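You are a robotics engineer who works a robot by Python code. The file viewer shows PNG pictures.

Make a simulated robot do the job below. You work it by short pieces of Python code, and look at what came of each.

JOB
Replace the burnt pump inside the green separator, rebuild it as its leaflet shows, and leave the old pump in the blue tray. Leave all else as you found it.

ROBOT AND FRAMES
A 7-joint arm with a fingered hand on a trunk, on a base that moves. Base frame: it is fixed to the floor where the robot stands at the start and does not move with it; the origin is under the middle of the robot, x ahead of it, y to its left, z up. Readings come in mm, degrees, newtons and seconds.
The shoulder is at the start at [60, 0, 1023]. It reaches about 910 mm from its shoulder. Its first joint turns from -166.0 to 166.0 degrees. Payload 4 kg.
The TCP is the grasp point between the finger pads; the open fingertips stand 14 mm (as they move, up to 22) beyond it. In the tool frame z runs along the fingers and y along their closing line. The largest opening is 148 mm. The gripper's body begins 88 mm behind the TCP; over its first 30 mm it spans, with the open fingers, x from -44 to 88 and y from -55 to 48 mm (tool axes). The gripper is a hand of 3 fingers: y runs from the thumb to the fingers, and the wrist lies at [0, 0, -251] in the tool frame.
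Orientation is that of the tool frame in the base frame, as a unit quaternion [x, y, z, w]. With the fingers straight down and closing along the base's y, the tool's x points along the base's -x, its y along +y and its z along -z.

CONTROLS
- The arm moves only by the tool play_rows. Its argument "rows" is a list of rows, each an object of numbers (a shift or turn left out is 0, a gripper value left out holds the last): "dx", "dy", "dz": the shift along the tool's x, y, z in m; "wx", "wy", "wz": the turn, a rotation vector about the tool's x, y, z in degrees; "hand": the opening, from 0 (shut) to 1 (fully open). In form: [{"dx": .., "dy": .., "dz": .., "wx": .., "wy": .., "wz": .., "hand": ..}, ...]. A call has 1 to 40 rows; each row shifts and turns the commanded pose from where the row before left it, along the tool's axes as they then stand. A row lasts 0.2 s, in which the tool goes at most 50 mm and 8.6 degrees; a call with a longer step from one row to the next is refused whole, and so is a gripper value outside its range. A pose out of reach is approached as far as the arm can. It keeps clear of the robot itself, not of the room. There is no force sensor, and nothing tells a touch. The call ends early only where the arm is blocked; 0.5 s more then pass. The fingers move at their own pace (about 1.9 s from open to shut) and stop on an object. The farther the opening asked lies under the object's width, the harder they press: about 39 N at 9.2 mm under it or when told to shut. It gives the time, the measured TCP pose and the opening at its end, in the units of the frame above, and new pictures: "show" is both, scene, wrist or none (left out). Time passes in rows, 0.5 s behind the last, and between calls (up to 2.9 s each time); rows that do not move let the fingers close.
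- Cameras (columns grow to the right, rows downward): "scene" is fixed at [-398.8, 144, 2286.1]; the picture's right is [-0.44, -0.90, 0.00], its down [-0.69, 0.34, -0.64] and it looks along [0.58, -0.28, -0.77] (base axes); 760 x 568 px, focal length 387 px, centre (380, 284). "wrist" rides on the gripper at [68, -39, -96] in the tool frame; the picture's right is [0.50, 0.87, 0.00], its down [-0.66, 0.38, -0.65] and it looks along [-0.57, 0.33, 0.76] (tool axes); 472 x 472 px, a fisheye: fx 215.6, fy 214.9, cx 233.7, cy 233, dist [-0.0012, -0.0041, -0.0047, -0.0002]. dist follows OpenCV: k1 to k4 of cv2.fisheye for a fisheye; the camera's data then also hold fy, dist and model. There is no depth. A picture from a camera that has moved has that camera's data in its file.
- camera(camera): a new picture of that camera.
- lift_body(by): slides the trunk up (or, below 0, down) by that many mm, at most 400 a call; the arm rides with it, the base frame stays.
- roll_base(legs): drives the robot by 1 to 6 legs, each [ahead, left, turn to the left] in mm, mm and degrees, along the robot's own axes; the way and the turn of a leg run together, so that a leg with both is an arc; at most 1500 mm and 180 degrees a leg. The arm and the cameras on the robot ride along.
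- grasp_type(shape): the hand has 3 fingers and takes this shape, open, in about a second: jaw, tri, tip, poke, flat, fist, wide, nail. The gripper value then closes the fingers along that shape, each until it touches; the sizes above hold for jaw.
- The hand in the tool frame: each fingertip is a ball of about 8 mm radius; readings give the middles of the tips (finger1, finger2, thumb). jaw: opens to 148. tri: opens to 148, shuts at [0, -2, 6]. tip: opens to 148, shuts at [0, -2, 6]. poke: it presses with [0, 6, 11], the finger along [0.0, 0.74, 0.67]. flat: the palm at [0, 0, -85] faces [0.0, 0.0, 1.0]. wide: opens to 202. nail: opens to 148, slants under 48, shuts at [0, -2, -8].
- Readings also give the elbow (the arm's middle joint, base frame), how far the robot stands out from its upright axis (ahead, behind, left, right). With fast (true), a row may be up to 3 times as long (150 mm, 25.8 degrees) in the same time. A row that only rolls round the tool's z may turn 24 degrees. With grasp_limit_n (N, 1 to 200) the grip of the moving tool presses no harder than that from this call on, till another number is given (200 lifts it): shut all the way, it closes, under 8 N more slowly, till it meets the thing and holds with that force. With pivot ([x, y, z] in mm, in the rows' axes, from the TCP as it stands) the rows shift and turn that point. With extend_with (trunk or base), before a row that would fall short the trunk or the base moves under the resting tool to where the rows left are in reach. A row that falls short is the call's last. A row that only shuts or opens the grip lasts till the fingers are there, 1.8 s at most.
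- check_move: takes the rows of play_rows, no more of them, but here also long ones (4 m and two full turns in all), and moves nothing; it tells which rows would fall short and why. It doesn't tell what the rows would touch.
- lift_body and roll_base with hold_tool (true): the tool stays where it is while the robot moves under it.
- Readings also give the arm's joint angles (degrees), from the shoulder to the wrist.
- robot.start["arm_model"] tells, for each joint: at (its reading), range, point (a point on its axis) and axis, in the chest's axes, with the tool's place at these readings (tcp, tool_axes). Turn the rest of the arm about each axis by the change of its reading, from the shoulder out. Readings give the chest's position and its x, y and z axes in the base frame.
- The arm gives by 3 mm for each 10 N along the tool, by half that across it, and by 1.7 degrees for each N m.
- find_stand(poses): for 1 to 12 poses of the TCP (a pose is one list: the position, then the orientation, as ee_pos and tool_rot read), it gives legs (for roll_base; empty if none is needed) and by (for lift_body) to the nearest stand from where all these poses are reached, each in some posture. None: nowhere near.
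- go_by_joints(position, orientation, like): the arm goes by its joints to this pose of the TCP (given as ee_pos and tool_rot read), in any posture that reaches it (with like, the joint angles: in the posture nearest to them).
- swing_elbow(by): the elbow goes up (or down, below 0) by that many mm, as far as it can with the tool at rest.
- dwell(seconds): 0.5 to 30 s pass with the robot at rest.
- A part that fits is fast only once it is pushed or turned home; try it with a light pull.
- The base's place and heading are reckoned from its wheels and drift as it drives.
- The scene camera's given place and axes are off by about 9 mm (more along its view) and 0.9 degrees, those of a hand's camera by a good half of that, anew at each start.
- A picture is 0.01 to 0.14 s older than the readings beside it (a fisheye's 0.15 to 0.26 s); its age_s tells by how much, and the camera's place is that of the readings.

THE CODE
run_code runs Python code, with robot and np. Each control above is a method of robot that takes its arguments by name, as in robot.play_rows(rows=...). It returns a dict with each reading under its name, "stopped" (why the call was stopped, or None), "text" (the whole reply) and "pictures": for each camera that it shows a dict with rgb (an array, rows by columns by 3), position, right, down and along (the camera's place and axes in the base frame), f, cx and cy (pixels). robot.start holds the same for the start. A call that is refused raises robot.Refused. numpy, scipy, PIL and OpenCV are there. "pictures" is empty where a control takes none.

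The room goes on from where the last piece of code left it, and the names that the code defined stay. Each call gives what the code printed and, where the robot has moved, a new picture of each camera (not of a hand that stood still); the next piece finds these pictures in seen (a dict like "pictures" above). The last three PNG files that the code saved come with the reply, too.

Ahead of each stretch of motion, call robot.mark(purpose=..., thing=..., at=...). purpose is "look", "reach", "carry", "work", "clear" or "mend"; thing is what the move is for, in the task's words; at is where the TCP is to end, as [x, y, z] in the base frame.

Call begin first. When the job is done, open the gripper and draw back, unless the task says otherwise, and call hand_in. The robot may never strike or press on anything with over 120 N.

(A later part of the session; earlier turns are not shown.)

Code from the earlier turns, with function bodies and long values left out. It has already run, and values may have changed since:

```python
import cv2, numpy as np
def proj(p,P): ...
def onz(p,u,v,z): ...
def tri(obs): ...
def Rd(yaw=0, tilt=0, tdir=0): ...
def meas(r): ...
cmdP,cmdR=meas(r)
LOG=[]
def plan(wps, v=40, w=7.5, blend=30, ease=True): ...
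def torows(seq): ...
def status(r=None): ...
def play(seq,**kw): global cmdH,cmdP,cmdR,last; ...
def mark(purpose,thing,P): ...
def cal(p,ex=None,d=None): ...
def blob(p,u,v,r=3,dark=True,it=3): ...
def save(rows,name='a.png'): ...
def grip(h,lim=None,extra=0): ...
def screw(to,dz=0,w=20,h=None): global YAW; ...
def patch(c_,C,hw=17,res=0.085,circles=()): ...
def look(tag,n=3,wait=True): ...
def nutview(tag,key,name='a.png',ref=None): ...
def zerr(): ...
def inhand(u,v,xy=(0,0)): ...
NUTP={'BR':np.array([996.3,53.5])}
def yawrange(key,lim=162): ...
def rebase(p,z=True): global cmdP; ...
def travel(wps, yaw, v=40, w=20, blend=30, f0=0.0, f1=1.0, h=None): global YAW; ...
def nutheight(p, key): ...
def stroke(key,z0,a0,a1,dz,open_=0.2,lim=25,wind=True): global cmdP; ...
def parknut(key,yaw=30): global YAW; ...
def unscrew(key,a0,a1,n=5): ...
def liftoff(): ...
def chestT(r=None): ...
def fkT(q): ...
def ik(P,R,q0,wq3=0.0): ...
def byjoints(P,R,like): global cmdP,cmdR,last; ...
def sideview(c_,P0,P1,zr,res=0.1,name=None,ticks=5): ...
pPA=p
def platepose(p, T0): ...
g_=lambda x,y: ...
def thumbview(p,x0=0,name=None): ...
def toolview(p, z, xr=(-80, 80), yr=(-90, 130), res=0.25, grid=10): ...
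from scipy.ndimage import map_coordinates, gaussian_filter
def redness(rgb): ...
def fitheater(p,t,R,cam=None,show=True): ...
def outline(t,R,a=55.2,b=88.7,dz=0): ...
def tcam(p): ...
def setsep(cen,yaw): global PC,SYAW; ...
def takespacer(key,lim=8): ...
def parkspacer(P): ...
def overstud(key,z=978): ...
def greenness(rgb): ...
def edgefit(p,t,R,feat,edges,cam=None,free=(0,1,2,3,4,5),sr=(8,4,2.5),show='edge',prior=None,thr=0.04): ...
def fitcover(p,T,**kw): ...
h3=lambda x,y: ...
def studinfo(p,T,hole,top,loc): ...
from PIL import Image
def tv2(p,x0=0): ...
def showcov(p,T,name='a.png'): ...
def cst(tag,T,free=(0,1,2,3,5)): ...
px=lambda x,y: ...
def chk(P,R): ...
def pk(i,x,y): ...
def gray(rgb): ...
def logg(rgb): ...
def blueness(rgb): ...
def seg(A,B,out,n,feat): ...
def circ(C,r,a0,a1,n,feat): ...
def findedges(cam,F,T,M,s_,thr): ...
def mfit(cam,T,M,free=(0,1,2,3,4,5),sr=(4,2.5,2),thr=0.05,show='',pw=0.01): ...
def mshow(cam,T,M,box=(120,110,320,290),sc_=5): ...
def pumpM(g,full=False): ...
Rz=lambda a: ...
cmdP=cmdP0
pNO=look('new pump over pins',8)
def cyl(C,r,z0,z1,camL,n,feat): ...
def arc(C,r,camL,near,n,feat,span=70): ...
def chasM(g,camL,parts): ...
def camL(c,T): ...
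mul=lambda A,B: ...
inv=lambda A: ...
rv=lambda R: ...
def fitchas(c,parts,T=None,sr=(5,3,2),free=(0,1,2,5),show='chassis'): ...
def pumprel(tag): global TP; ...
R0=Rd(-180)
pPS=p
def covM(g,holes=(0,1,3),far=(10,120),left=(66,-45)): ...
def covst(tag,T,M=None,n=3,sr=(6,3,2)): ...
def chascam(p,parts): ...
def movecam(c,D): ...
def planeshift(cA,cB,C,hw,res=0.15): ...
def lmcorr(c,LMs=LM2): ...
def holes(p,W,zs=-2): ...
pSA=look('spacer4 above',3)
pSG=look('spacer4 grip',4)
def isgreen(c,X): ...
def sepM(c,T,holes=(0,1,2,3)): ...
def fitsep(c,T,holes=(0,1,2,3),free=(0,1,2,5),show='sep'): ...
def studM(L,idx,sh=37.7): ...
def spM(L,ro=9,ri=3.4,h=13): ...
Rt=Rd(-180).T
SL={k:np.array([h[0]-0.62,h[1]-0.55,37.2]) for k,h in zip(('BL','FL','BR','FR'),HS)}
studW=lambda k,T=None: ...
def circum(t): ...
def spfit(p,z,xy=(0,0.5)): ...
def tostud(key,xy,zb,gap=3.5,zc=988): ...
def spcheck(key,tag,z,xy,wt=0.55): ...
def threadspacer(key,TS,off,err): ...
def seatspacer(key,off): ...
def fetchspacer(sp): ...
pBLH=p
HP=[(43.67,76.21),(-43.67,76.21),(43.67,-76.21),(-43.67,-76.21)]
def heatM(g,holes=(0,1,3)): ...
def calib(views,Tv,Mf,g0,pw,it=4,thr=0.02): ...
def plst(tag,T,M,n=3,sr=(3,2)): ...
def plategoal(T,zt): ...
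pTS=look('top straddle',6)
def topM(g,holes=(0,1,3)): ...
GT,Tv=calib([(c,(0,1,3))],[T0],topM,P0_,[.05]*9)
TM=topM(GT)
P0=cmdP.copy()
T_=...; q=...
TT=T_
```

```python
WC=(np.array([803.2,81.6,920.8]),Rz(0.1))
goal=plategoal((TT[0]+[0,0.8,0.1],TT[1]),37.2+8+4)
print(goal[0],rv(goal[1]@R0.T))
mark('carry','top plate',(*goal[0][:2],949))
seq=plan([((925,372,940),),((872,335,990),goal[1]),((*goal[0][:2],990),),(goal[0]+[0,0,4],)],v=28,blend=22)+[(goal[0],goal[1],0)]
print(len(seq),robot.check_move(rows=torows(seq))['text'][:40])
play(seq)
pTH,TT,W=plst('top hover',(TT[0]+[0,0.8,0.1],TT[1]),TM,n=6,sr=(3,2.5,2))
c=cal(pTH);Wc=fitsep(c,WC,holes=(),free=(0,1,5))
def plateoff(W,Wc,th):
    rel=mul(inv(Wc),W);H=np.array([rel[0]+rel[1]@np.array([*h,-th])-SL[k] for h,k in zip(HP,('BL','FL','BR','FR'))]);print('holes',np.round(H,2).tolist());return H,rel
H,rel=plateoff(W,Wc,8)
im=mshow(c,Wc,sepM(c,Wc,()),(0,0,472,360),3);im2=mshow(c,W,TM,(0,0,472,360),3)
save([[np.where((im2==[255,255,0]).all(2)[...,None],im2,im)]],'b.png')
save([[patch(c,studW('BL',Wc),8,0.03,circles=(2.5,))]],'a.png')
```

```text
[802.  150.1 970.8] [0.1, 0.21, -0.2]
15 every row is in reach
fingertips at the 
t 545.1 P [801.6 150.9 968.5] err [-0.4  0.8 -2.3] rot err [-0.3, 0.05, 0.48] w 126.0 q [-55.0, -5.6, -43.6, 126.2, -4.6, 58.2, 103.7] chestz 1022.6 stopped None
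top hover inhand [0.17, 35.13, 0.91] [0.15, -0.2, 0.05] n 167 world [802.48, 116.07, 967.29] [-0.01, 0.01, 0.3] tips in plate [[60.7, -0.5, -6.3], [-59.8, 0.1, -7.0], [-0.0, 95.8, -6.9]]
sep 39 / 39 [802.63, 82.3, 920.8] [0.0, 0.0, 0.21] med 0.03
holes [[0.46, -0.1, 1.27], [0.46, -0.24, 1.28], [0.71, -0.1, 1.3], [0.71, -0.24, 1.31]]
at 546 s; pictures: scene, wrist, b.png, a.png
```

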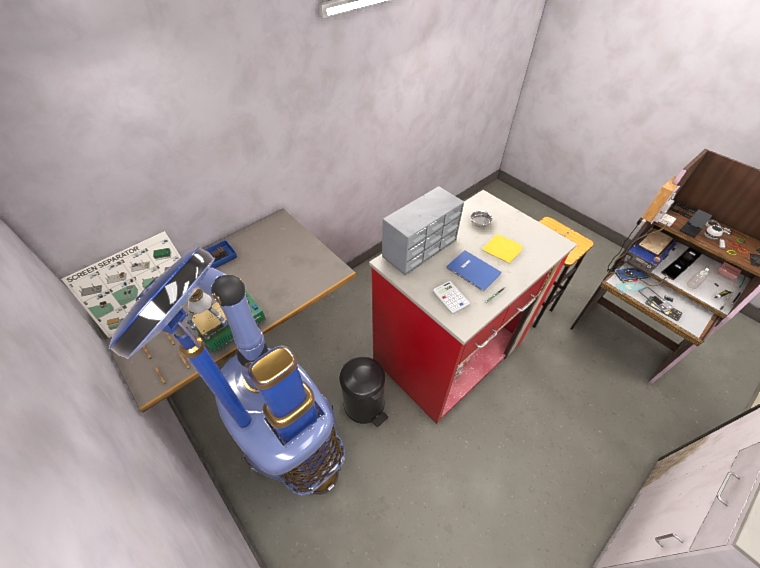

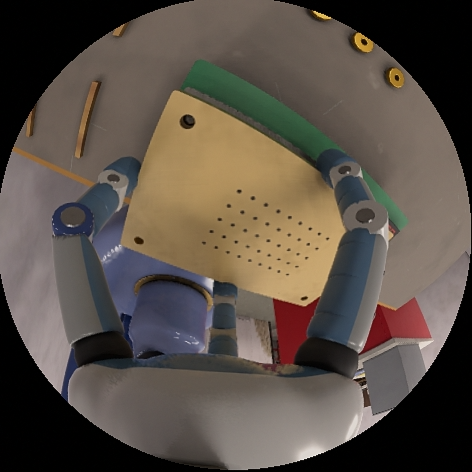

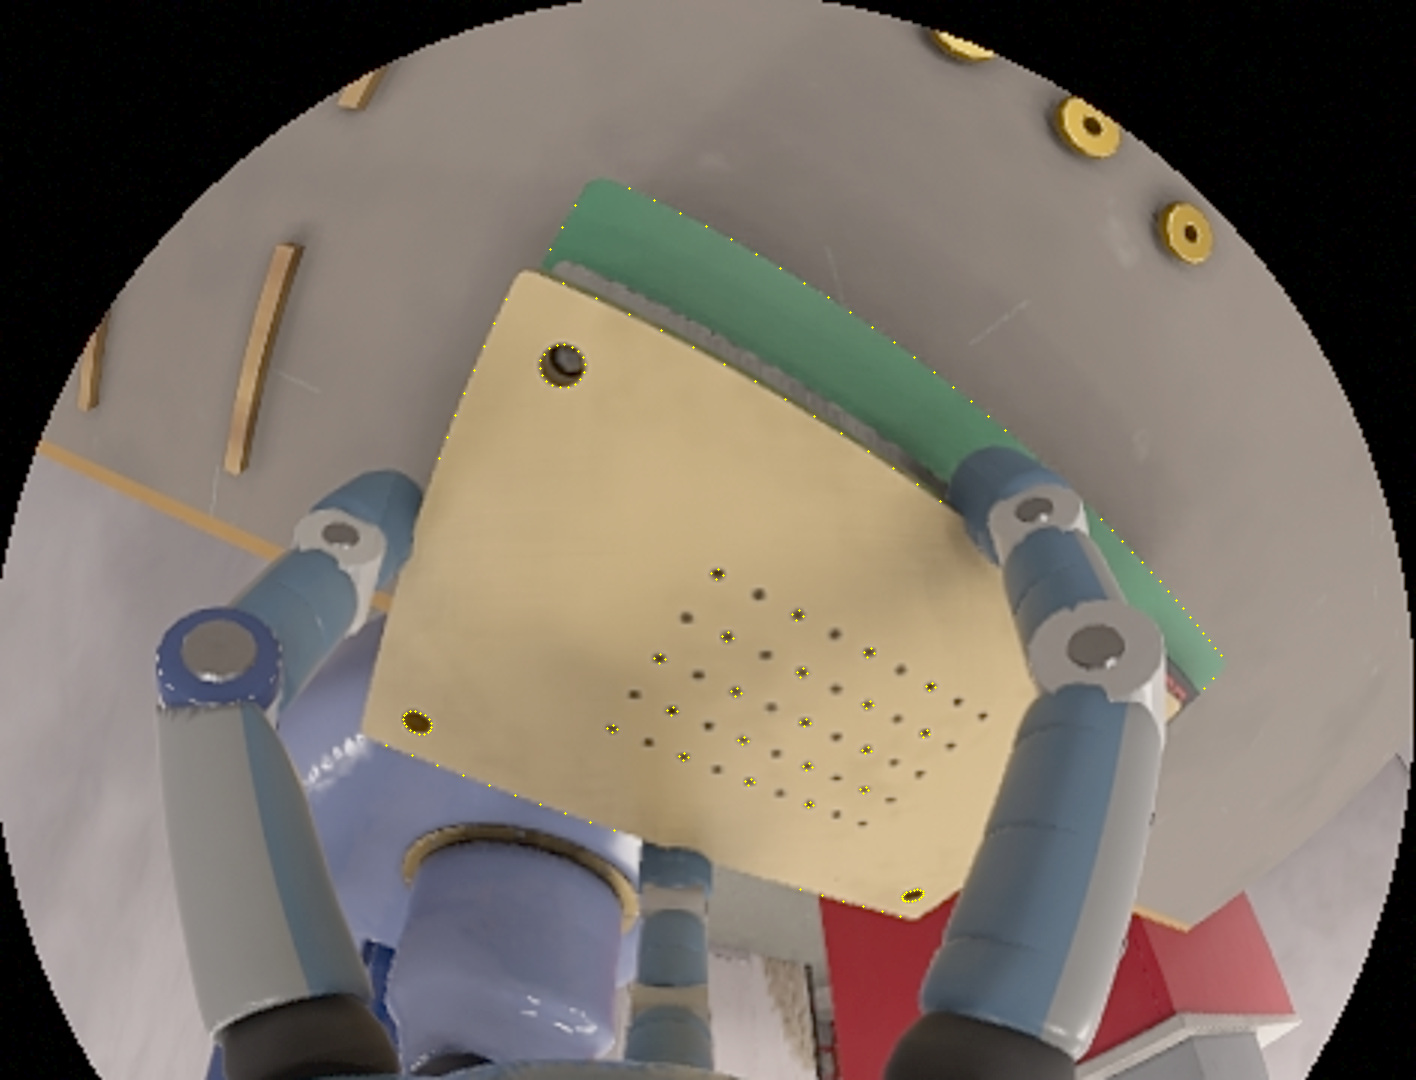

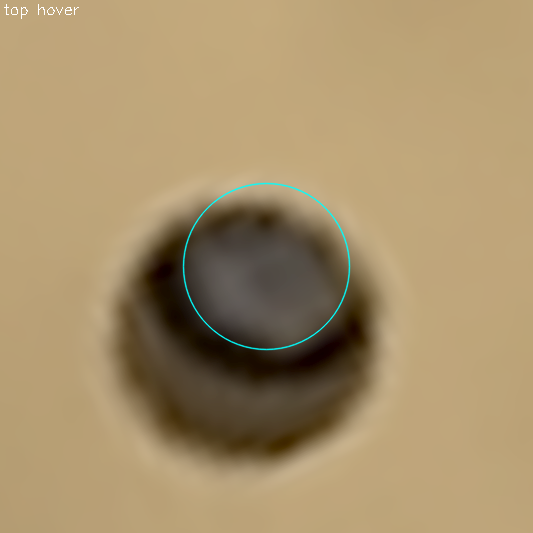

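```python
mark('work','top plate',(*cmdP[:2],949))
P0=cmdP+[-0.4,0.25,0]
play([(P0+[0,0,z],cmdR,0) for z in (-1.2,-2.8,-4.5,-7,-10.5)])
p,TT,W=plst('top on studs',TT,topM(GT,()),n=3)
Image.fromarray(p['rgb']).resize((1180,1180),Image.BICUBIC).save('c.png')
```

```text
t 546.9 P [802.9 151.4 959.6] err [ 1.3  1.  -0.7] rot err [-0.43, -0.05, 0.48] w 126.0 q [-54.8, -4.6, -43.7, 127.3, -3.9, 56.4, 103.1] chestz 1022.6 stopped None
top on studs inhand [0.07, 35.32, 1.0] [0.3, -0.23, 0.05] n 113 world [802.52, 115.37, 958.44] [0.15, -0.02, 0.26] tips in plate [[61.0, -2.3, -6.4], [-59.7, 0.2, -6.9], [0.1, 96.0, -7.0]]
at 547 s; pictures: scene, wrist, c.png
```

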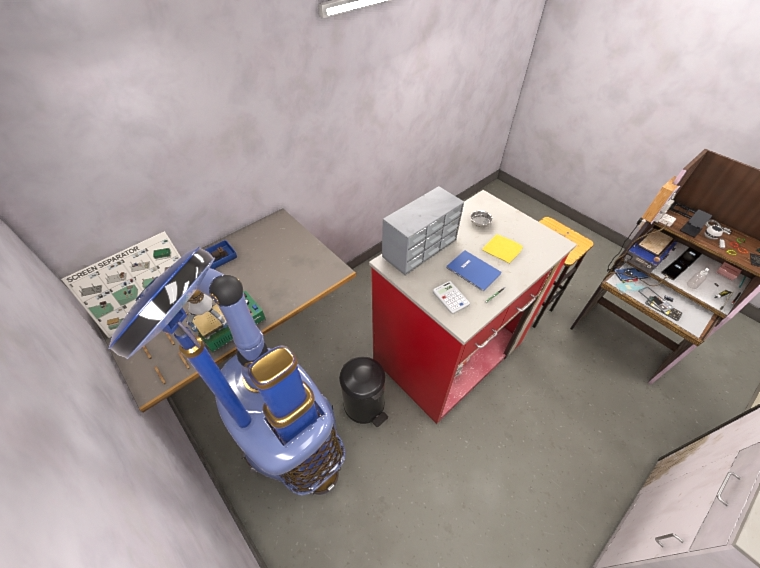

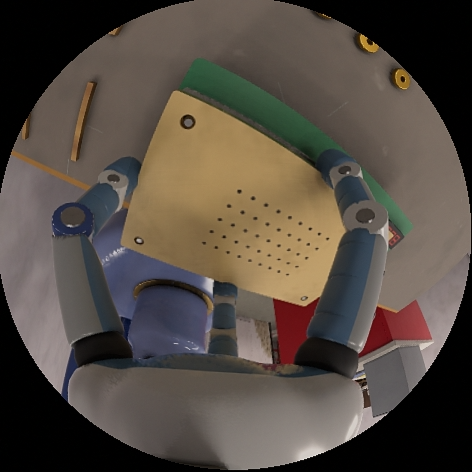

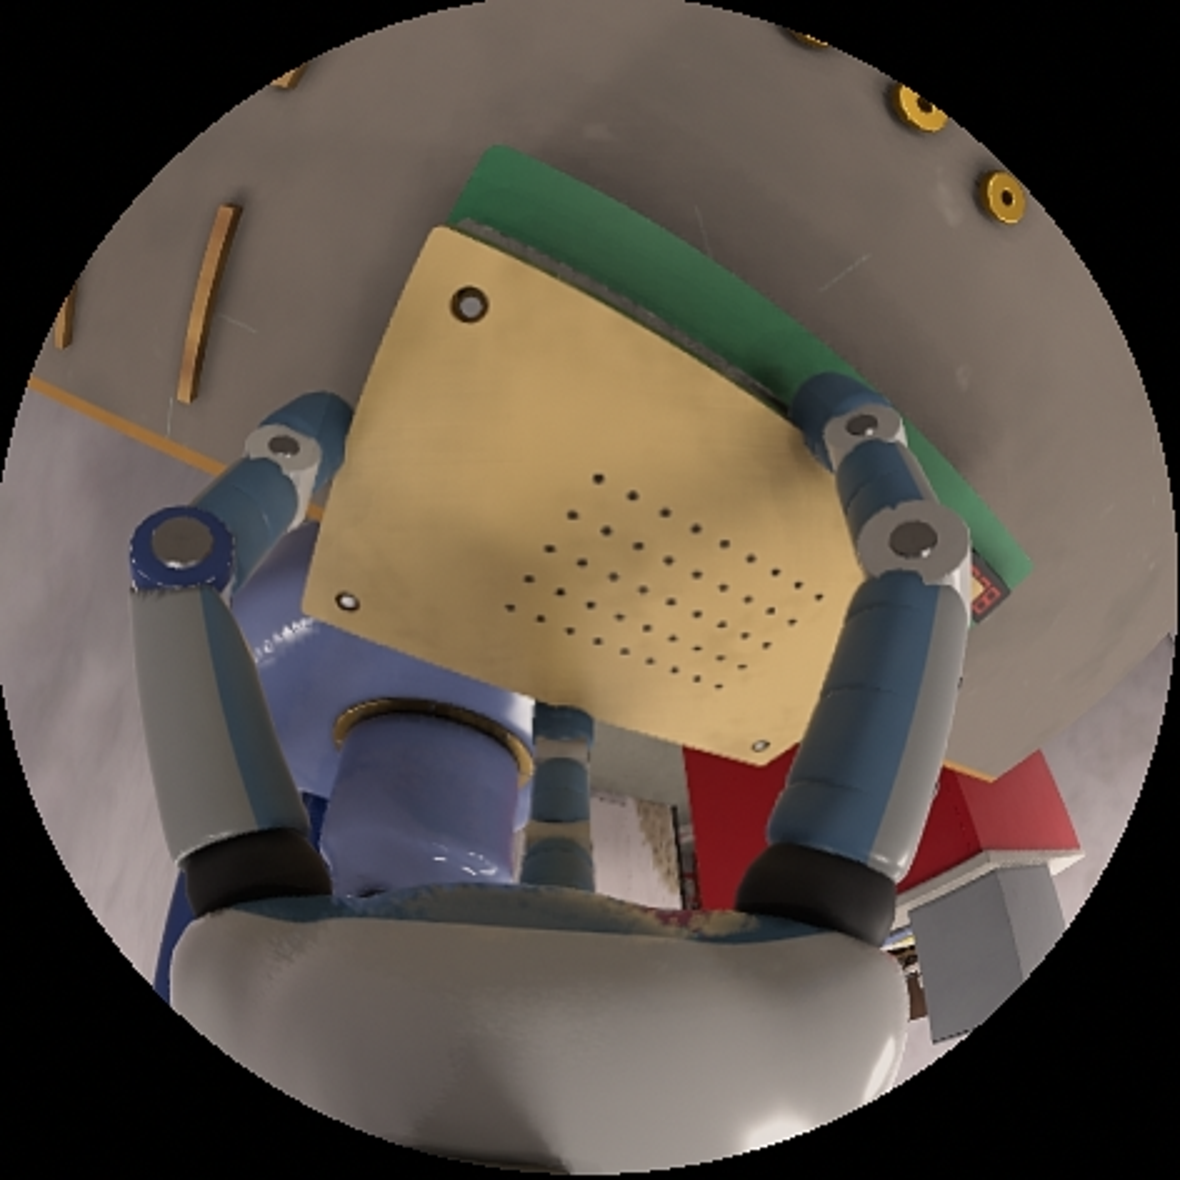

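```python
P0=cmdP.copy()
play([(P0+[0,0,z],cmdR,0) for z in (-3,-6.5,-9,-10)])
mark('clear','top plate',(*cmdP[:2],990))
grip(0.73)
pTZ,TT,W=plst('top seated',TT,topM(GT,()),n=5)
c=cal(pTZ);Wc=fitsep(c,WC,holes=(),free=(0,1,5));H,rel=plateoff(W,Wc,8)
q=pPA;c0=cal(q);W0_=mfit(c0,(np.array([801.5,125.5,948.3]),np.eye(3)),topM(GT,()),sr=(3,2,2),show='top before',thr=0.02)
Image.fromarray(pTZ['rgb']).resize((1180,1180),Image.BICUBIC).save('c.png')
print(NUTP)
```

```text
t 548.7 P [802.9 150.6 950. ] err [ 1.3  0.3 -0.3] rot err [-0.09, -0.09, -0.1] w 125.7 q [-54.4, -3.4, -44.0, 128.4, -2.9, 54.2, 102.3] chestz 1022.7 stopped None
t 549.9 P [801.9 150.2 948.7] err [ 0.3 -0.1 -1.6] rot err [-0.2, -0.08, -0.1] w 147.0 q [-54.4, -3.3, -44.0, 128.5, -2.9, 54.1, 102.4] chestz 1022.6 stopped None
tips [[72.4, 42.9, 6.6], [-70.7, 40.5, 6.0], [-0.6, -81.2, 6.2]] r [84.2 81.5 81.2] mid [0.4 0.7 6.3]
top seated inhand [0.58, 35.84, 0.81] [0.19, -0.35, 0.26] n 114 world [802.3, 115.06, 947.58] [0.06, -0.19, -0.05] tips in plate [[71.3, -6.4, -5.5], [-71.3, -4.3, -4.7], [-0.7, 117.0, -5.8]]
sep 39 / 39 [802.79, 81.89, 920.8] [0.0, 0.0, 0.12] med 0.04
holes [[0.47, -0.88, -18.19], [0.47, -0.61, -18.49], [-0.0, -0.88, -18.36], [-0.0, -0.61, -18.66]]
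top before 116 / 118 [801.64, 125.75, 948.36] [0.09, -0.22, -0.36] med 0.09
{'BR': array([996.3,  53.5]), 'FR': array([995.5, 106.5]), 'FL': array([993.4, 215.4]), 'BL': array([992.6, 158.4])}
at 550 s; pictures: scene, wrist, c.png
```

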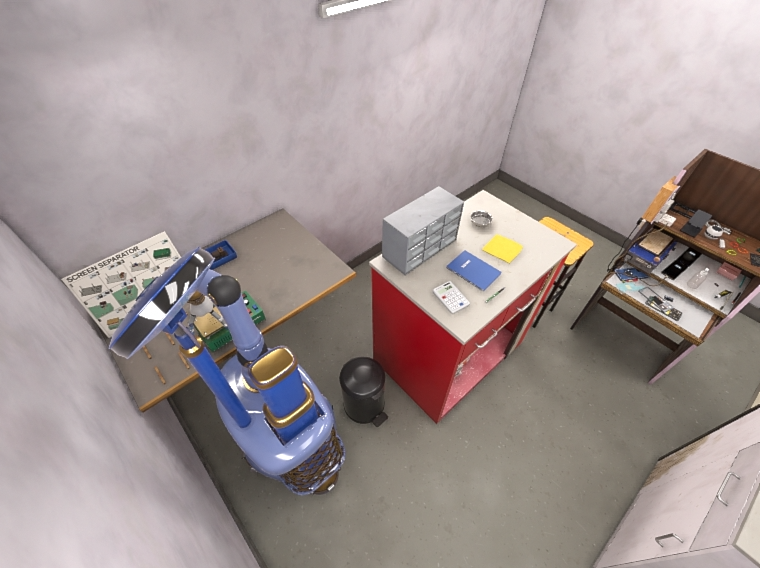

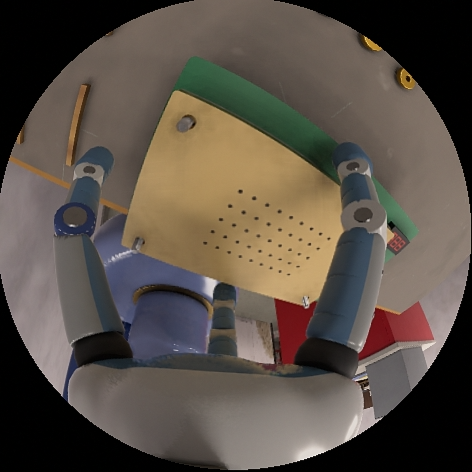

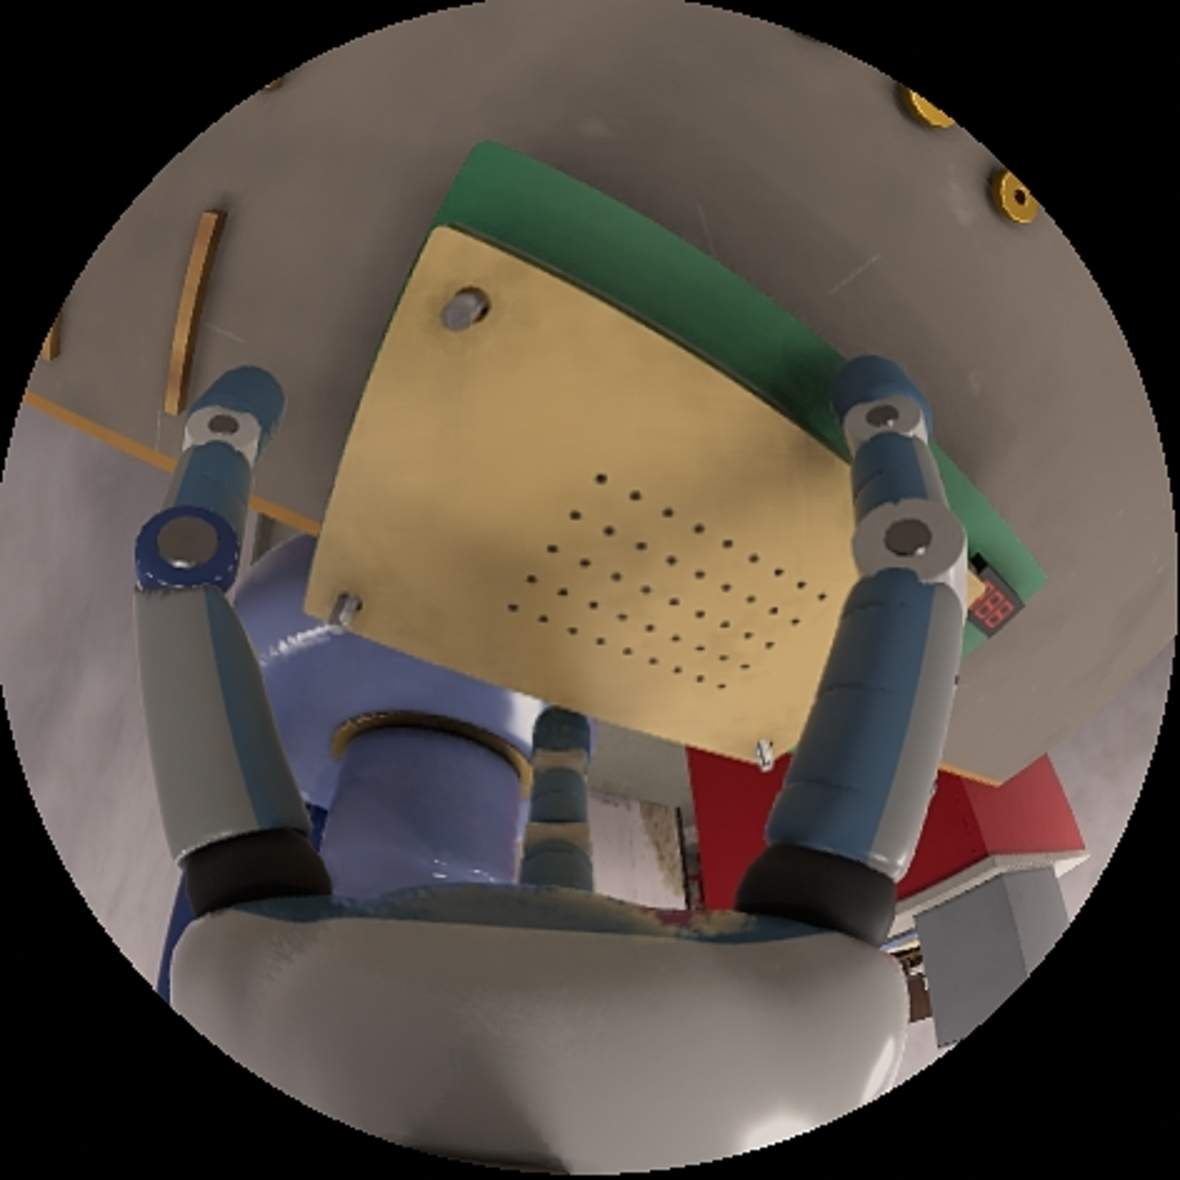

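```python
ims=[]
for i in (7,9,10,13,15,16,18,19,20,21,29,30):
    q=LOG[i];t=q['tips'];a=np.degrees(np.arctan2(t[:,1],t[:,0]))-[30,150,-90]
    print(i,q['tag'],'cP',q['cP'],'err',np.round(q['P']-q['cP'],1),'rot',rv(q['R']@q['cR'].T),'twist',np.round(a,1),'r',np.round(np.hypot(t[:,0],t[:,1]),1),'z',t[:,2])
    im=np.ascontiguousarray(np.array(Image.fromarray(q['rgb']).crop((185,185,260,260)).resize((450,450),Image.BICUBIC)));cv2.putText(im,q['tag'],(4,16),0,0.6,(255,255,0),1);ims.append(im)
save([ims[:4],ims[4:8],ims[8:]],'a.png')
```

```text
7 nut1 above cP [848.7  47.  978. ] err [1.8 0.7 0.6] rot [0.0, 0.0, 0.12] twist [ 1.3  0.3 -0.6] r [27.4 28.1 29. ] z [-8.2 -7.7 -8. ]
9 nut1 grip cP [848.3  47.4 949.5] err [-0.6  0.2 -1. ] rot [-0.06, -0.1, 0.23] twist [-0.3  1.2 -1.8] r [17.7 14.9 19.1] z [-8.2 -8.8 -8.2]
10 nut1 pull cP [848.3  47.4 957.5] err [ 0.2  0.6 -3.4] rot [-0.06, -0.1, 0.23] twist [-0.3  0.9  0.9] r [17.7 15.4 19.2] z [-8.2 -7.3 -7.8]
13 nut1 turned 90 cP [846.5  47.6 950. ] err [ 0.2 -0.5 -0.7] rot [0.0, 0.0, 0.19] twist [ 3.  -2.2  1.8] r [16.3 17.3 18.7] z [-8.9 -8.9 -9.5]
15 nut1 turned 310 cP [846.5  47.6 955. ] err [-0.2 -0.3 -4.2] rot [-0.15, 0.06, 0.33] twist [ 2.8 -0.7  1. ] r [16.4 17.2 16.9] z [-8.6 -7.5 -9.3]
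16 nut1 634 cP [846.5  47.6 954. ] err [ 0.1 -0.9 -0.6] rot [-0.15, 0.06, 0.37] twist [-1.1 -0.7  1.4] r [19.1 17.2 16. ] z [-7.9 -7.5 -7.9]
18 nut1 958 cP [846.5  47.6 954.5] err [-0.3  0.7 -2.7] rot [-0.09, 0.21, 0.37] twist [ 1.9  1.6 -3.1] r [17.4 17.  16.8] z [-9.5 -9.3 -8.8]
19 nut1 1282 cP [846.5  47.6 956. ] err [ 0.8 -1.5 -4.2] rot [0.15, -0.06, 0.37] twist [0.2 2.9 0.7] r [16.1 18.4 16. ] z [-8.8 -9.2 -8.7]
20 z cP [846.5  47.6 955.5] err [-0.1 -1.   1.7] rot [0.0, 0.0, 0.28] twist [-0.4  0.4  1.4] r [16.2 17.  16.5] z [-10.3  -9.7 -10.3]
21 nut1 over table cP [995.  50. 865.] err [-1.9  0.2  2.5] rot [0.13, -0.1, 0.2] twist [-0.4  0.4  1.4] r [16.2 17.  16.5] z [-10.3  -9.7 -10.3]
29 FR lifted cP [759.3  47.9 973.2] err [-1.   0.8  0. ] rot [0.32, 0.13, -0.03] twist [ 4.  -5.9  1.1] r [18.2 16.2 15.4] z [ -7.8  -8.5 -10.7]
30 over table cP [995. 105. 862.] err [-1.4  2.7 -1.9] rot [0.01, -0.11, 0.46] twist [ 6.  -5.9 -1.8] r [18.5 16.2 16. ] z [-9.5 -8.5 -9.1]
at 550 s; pictures: a.png
```

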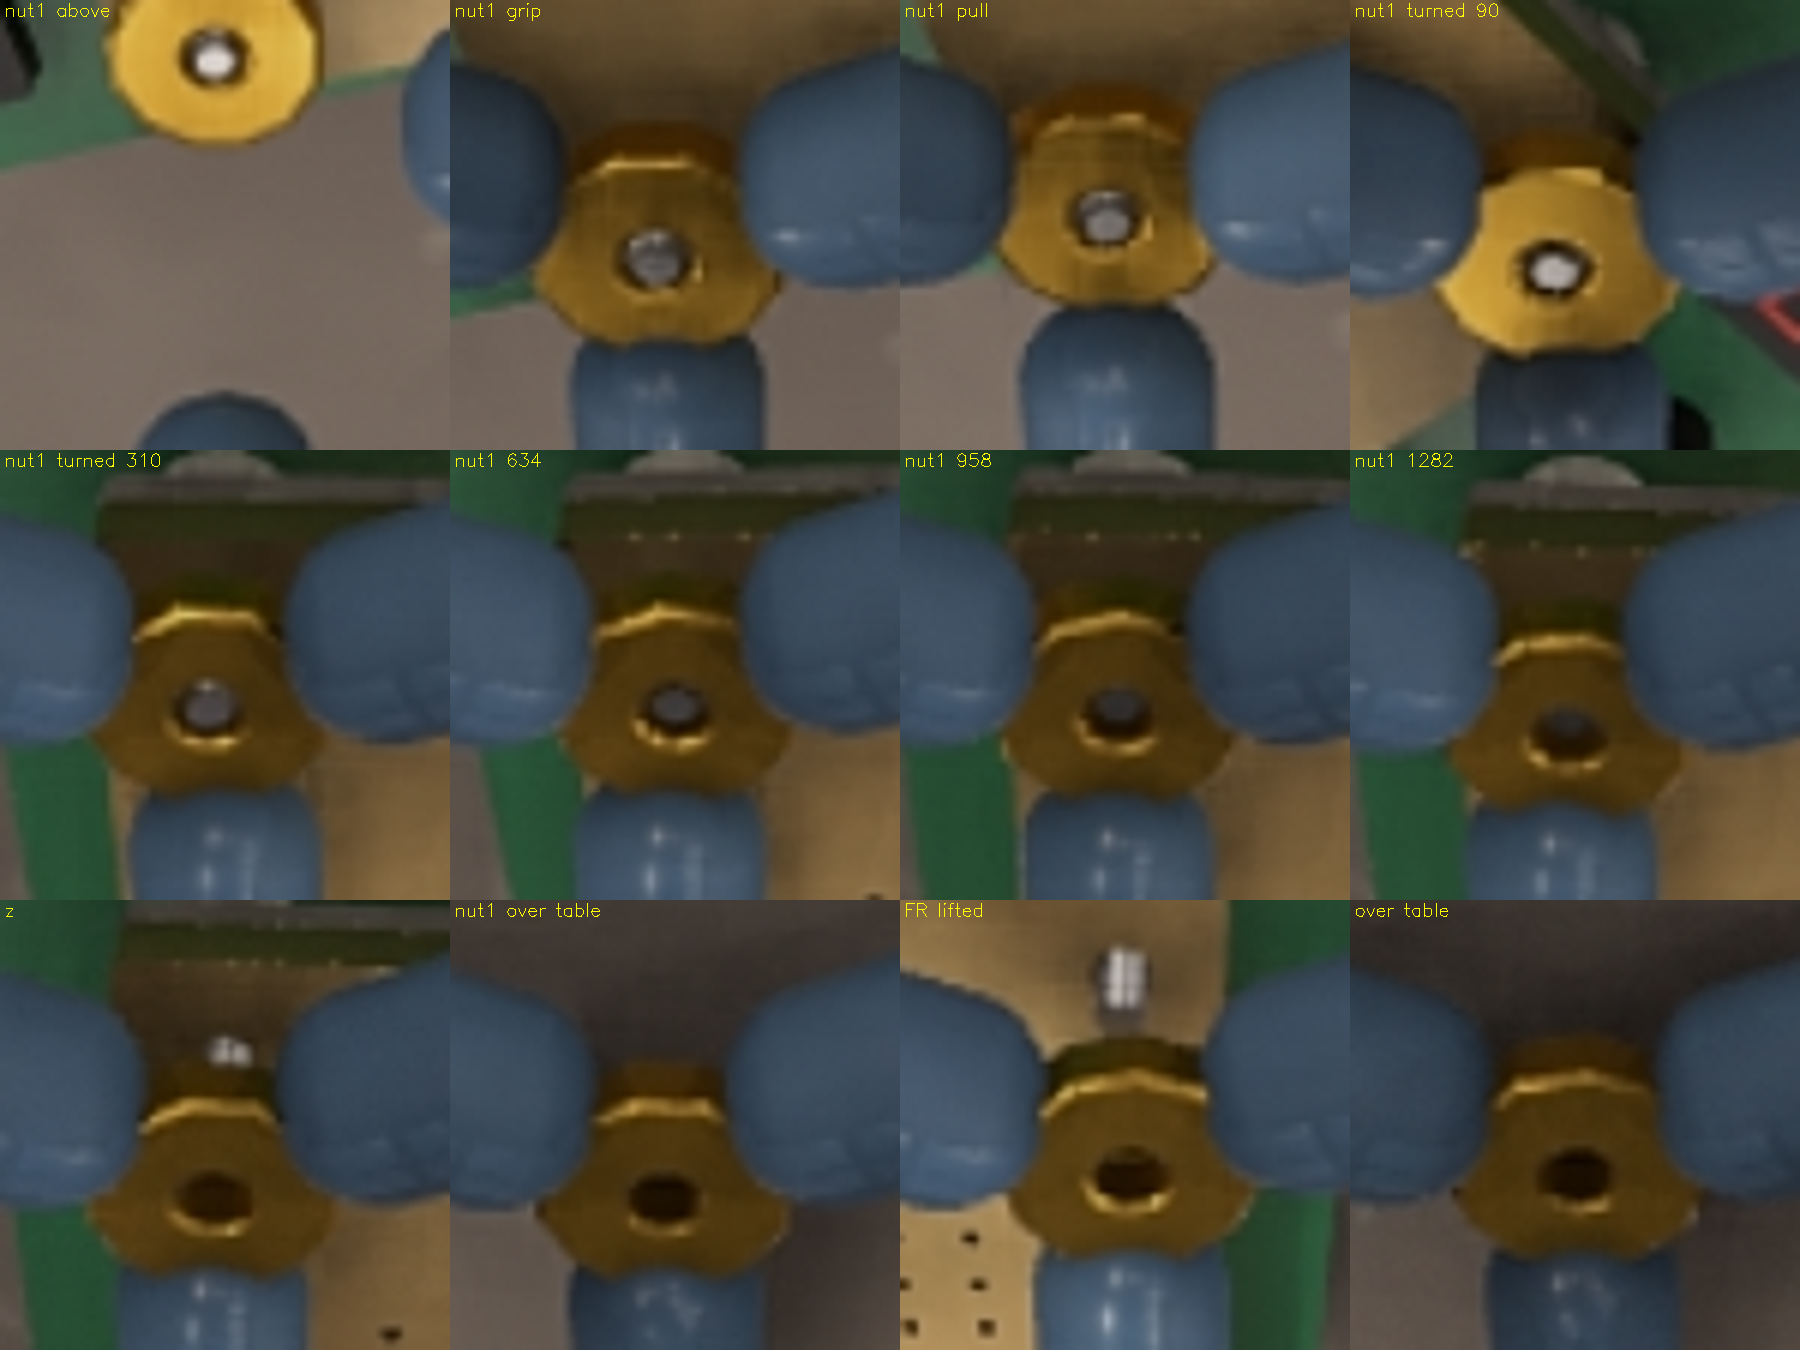

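```python
keys=('BR','FR','BL','FL');ims=[]
views=[cal(q) for q in (pBLH,pSA,pSG,pTS,pPS,pNO)]
for k in keys:
    ob=[]
    for c in views:
        uv=proj(c,np.array([*NUTP[k],859.]))
        if np.hypot(*(uv-233))>222: continue
        d=np.linalg.norm(np.array([*NUTP[k],859.])-c['position']);r_=max(3,int(215*6/d))
        ob.append((c,*blob(c,*uv,r=r_,it=5)))
    X,res=tri(ob);print(k,np.round(X,1),[r.tolist() for r in res])
c=cal(pTZ);Wt=W
Ws=mfit(c,Wt,[(e[0],e[1],e[2],'nrb') for e in []] or [],free=(0,1)) if False else None
for k,h in zip(('BL','FL','BR','FR'),HP): print(k,np.round(Wt[1].T@(studW(k,Wc)-Wt[0])-[*h,0],2))
save([[patch(c,studW(k,Wc)+[0,0,dz],8,0.03,circles=(2.5,)) for k in ('BL','FL','FR')] for dz in (0,-1)],'a.png')
```

```text
BR [993.3  50.3 854.4] [[-3.3, -0.5], [1.7, -0.7], [1.2, -2.8], [1.5, 2.3]]
FR [992.5 106.4 854. ] [[-4.3, -0.7], [1.7, -1.4], [2.0, -2.7], [2.1, 3.3]]
BL [992.5 153.3 847.1] [[-2.9, 1.6], [2.8, -0.6]]
FL [993.3 212.  855.4] [[-1.2, 0.8], [1.3, -0.4]]
BL [-0.4  0.9 10.2]
FL [-0.4  0.6 10.5]
BR [ 0.1  0.9 10.4]
FR [ 0.1  0.6 10.7]
at 550 s; pictures: a.png
```

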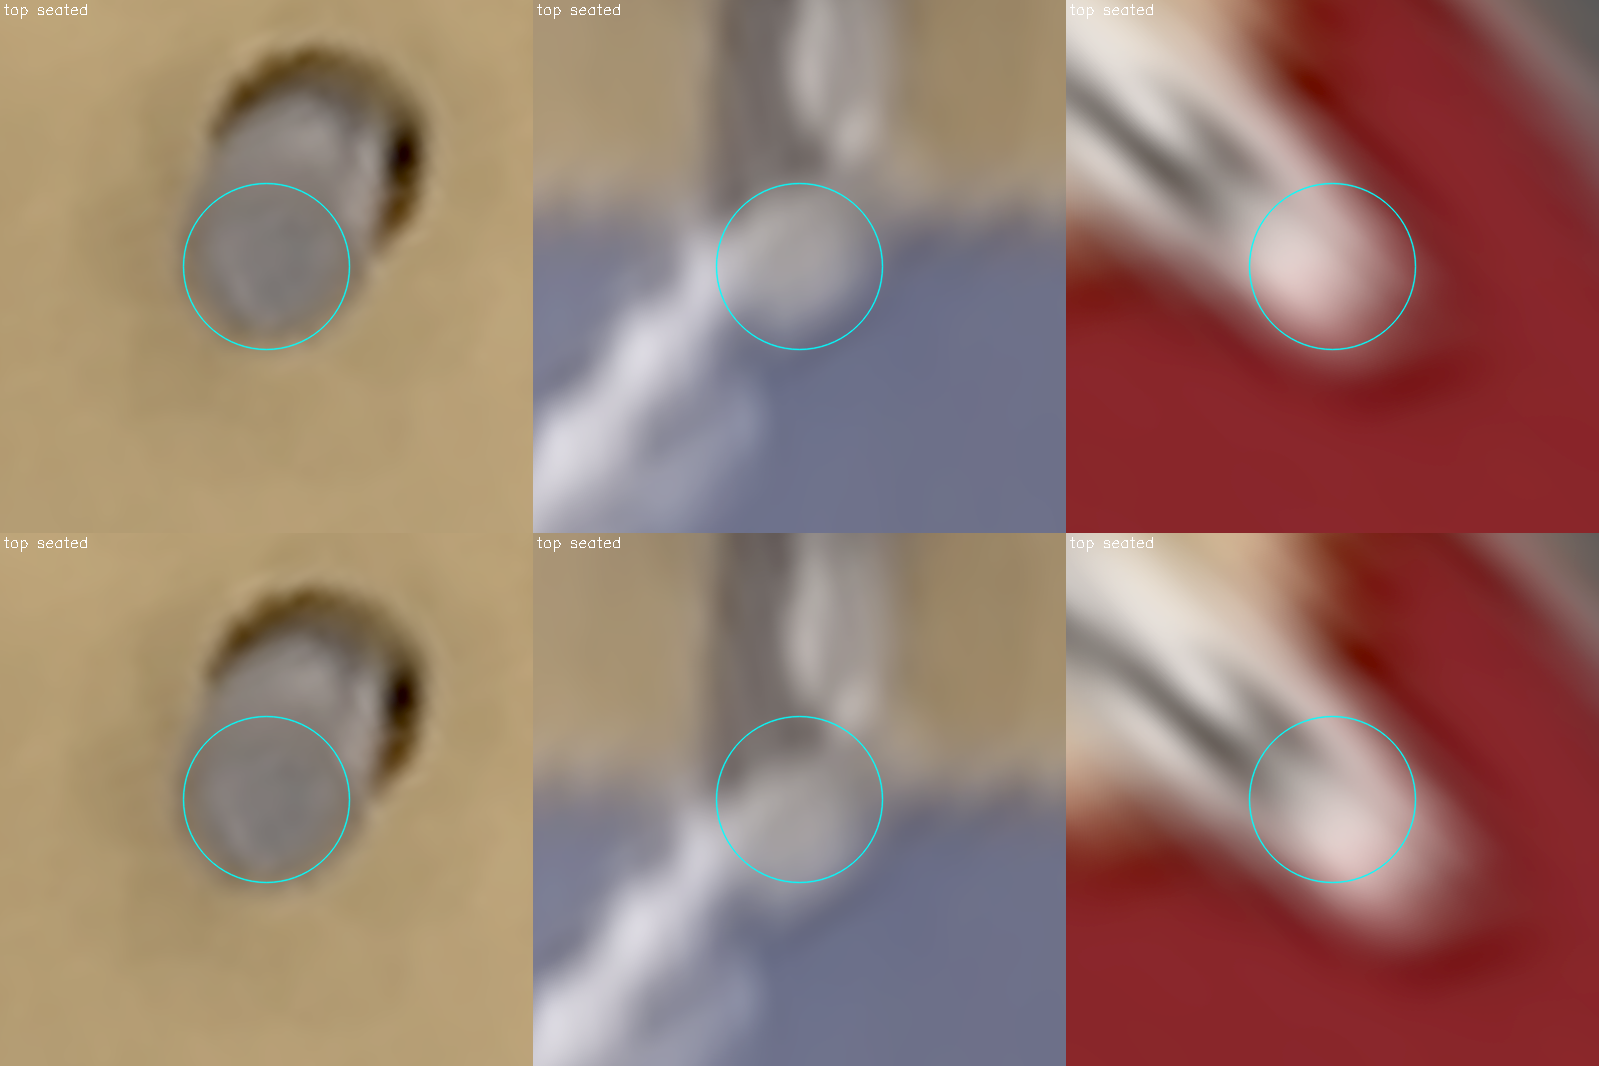

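```python
def nutM(ro=11.2,ri=3.4,a0=0,a1=345): return circ((0,0,0),ro,a0,a1,24,'rb')+circ((0,0,0),ri,0,330,12,'nred')
rows=[]
for k in keys:
    ob=[];row=[]
    for c in views[:5]:
        X0=np.array([NUTP[k][0]-1.5,NUTP[k][1]-1.5,859.5]);uv=proj(c,X0)
        row.append(patch(c,X0,17,0.12,circles=(3.4,11.3)))
        if np.hypot(*(uv-233))>218: continue
        T_=mfit(c,(X0,np.eye(3)),circ((0,0,0),3.4,0,330,12,'nred'),free=(0,1),sr=(4,3,2),thr=0.02);ob.append((c,*proj(c,T_[0])))
    rows.append(row)
    X,res=tri(ob) if len(ob)>1 else (onz(*ob[0],859.5),[]);print(k,np.round(X,1),[r.tolist() for r in res])
save(rows,'a.png')
```

```text
BR [994.5  49.6 859. ] [[-0.3, 0.2], [0.7, 0.9], [-0.8, -1.1], [0.3, -0.0]]
FR [993.9 104.4 858.9] [[-0.2, 0.3], [0.1, -0.0], [0.0, -0.9], [0.1, 0.3]]
BL [992. 156. 859.] [[-0.2, 0.1], [0.2, -0.1]]
FL [993.  212.4 859.4] [[-0.2, 0.1], [0.2, -0.1]]
at 550 s; pictures: a.png
```

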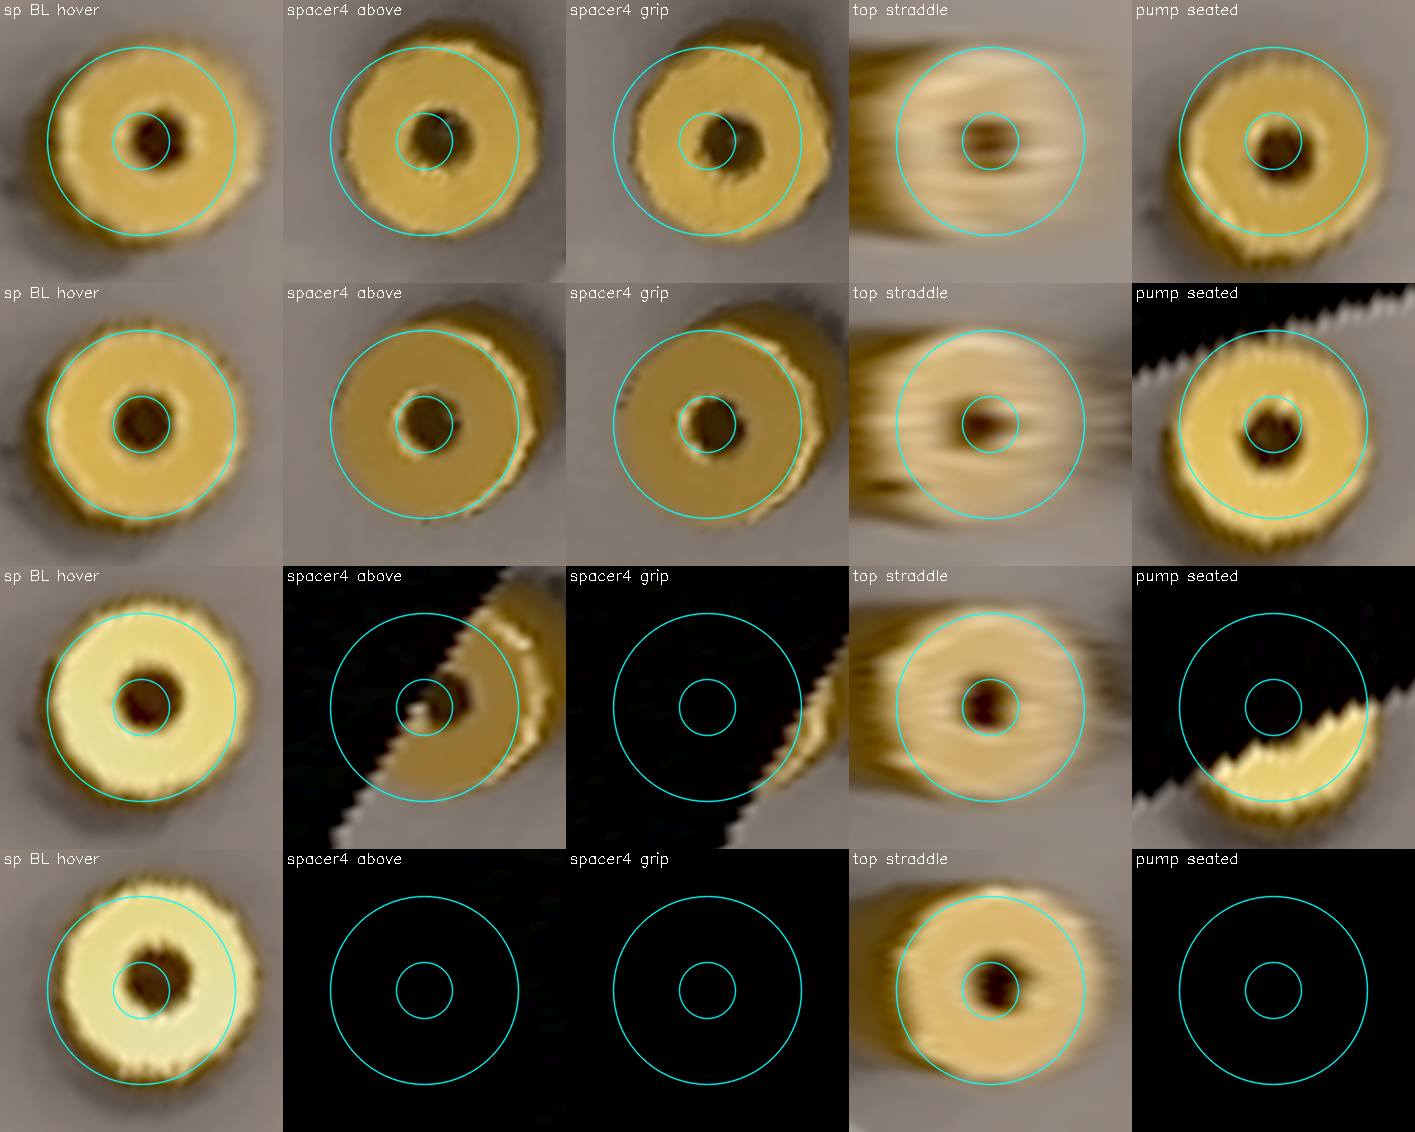

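```python
NP_={'BR':(994.3,49.6),'FR':(993.7,104.4),'BL':(992.1,156),'FL':(993,212.4)}
RELT=mul(inv(Wc),W); WC=(np.array([802.9,81.7,920.8]),Rz(0.12)); RELT=(RELT[0]*[1,1,0]+[0,0,27.0],Rz(rv(RELT[1])[2]));print(RELT[0],rv(RELT[1]))
def isbrass(c,X):
    uv=proj(c,X);im=c['rgb'].astype(float);g_=np.minimum((im[...,0]-im[...,2])/(im[...,0]+10),1.0*(im[...,1]>0.6*im[...,0]))
    return map_coordinates(g_,[uv[:,1],uv[:,0]],order=1,mode='constant')>0.2
def allM(c,T):
    M=sepM(c,T,());Tp=mul(T,RELT);L=camL(c,Tp);N=[];hw,hl=55.6,89.1
    for A,B,n_,k in (((hw,-62),(hw,62),(1,0),24),((-hw,-62),(-hw,62),(-1,0),24),((-30,hl),(30,hl),(0,1),14),((-30,-hl),(30,-hl),(0,-1),14)):
        out=(L[:2]-A)@np.array(n_)
        if out<0: N+=seg((*A,0),(*B,0),(*n_,0),k,'rb')
        elif out>15: N+=seg((*A,0),(*B,0),(*n_,0),k,'red')
    ok=isbrass(c,Tp[0]+np.array([e[0]-e[2]*3 for e in N])@Tp[1].T);N=[e for e,o_ in zip(N,ok) if o_]
    for i in range(-2,3):
        for j in range(-4,5):
            C=np.array([GT[2]+i*GT[0],GT[3]+j*GT[1],0]);ring=C+np.array([[4,0,0],[-4,0,0],[0,4,0],[0,-4,0]])
            if (i+j)%2==0 and np.linalg.norm(C-L)<190 and isbrass(c,Tp[0]+ring@Tp[1].T).all(): N+=circ(C,1.15,20,290,4,'ldark')
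    return M+[(RELT[0]+RELT[1]@e[0],RELT[1]@e[1],RELT[1]@e[2],e[3]) for e in N]
def fitall(c,T,show=''):
    for sr in ((4,3),(2.5,2)): T=mfit(c,T,allM(c,T),free=(0,1,2,5),sr=sr,thr=0.02,show=show if sr[0]<3 else '')
    return T
def nutfit(p,z,xy=(0,0)): return mfit(tcam(p),(np.array([*xy,z]),Rt),circ((0,0,0),3.5,0,340,18,'nred'),free=(0,1),sr=(5,3,2),thr=0.02)
mark('reach','thumb nut',(*NP_['BR'],850.5))
last=robot.grasp_type(shape='nail');cmdH=1.0;status();print(last['fingertips'])
YAW=-180;sp=NP_['BR']
cmdP0,cmdR0=cmdP.copy(),cmdR.copy()
seq=plan([((*cmdP[:2],985),Rd(-180))],v=24);cmdP,cmdR=seq[-1][0],seq[-1][1]
seq2=travel([[900,100,985],[*sp,935],[*sp,868]],30,v=36,w=20,blend=25,f1=0.85,h=0.27);cmdP,cmdR=cmdP0,cmdR0
seq+=seq2+[(np.array([*sp,z]),Rd(30),0.27) for z in (860.,)]
print(len(seq),robot.check_move(rows=torows(seq))['text'][:60])
play(seq,fast=True)
p=look('nut BR above',3);c=cal(p);T_=mfit(c,(np.array([*sp,859]),np.eye(3)),circ((0,0,0),3.5,0,340,18,'nred'),free=(0,1),sr=(5,3,2),thr=0.02);print(T_[0],c['P'],last['fingertips'])
```

```text
[-0.4 33.2 27. ] [0.0, 0.0, -0.18]
t 551.3 P [801.9 150.3 948.7] err [ 0.3 -0.  -1.6] rot err [-0.2, -0.08, -0.1] w 147.5 q [-54.4, -3.3, -44.0, 128.5, -2.9, 54.1, 102.4] chestz 1022.6 stopped None
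[[71.9, 41.9, 5.9], [-70.7, 40.5, 6.0], [-0.7, -82.2, 6.0]]
18 every row is in reach
fingertips at the last pose, as now be
t 555.4 P [994.7  48.5 858.2] err [ 0.4 -1.1 -1.8] rot err [-0.13, 0.1, -0.05] w 38.0 q [-8.0, 35.6, -19.4, 93.9, 13.8, 52.8, -136.6] chestz 1022.8 stopped None
[995.   51.3 859. ] [995.4  49.3 858.6] [[24.0, 14.7, -8.1], [-23.5, 13.9, -8.6], [0.3, -28.0, -8.1]]
at 556 s; pictures: scene, wrist
```

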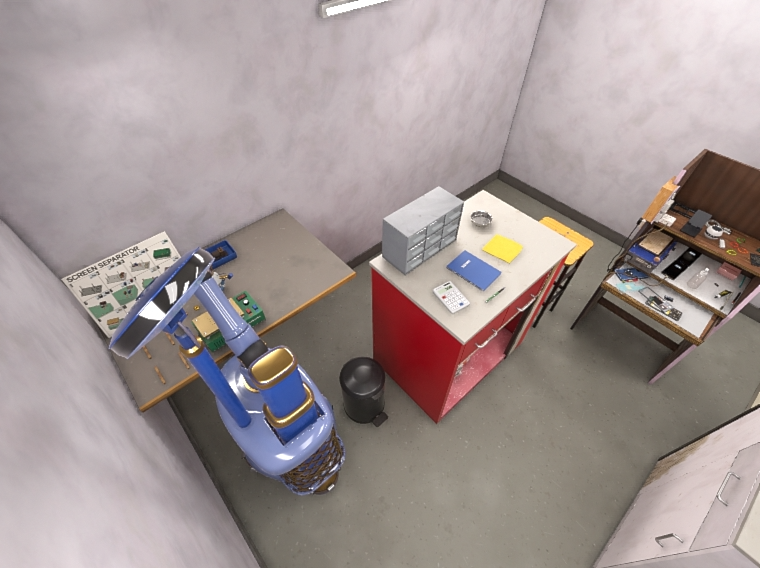

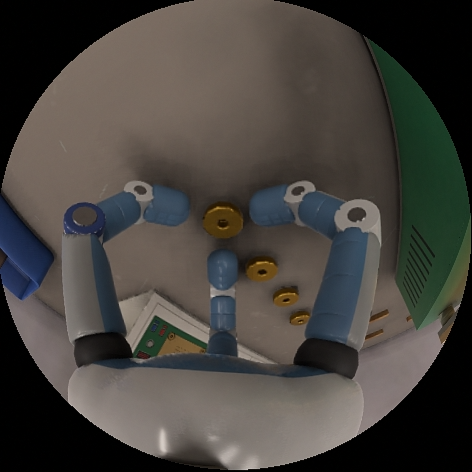

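```python
p=look('nut1 hover b',3,wait=False)
c=cal(p);print(c['P'],meas(last)[0])
Image.fromarray(p['rgb']).resize((944,944),Image.BICUBIC).save('a.png')
s=robot.camera(camera='scene')['pictures']['scene']
Image.fromarray(s['rgb']).crop((200,60,560,330)).resize((1080,810),Image.BICUBIC).save('b.png')
```

```text
[995.4  49.3 858.6] [994.9  48.6 858.3]
at 556 s; pictures: a.png, b.png
```

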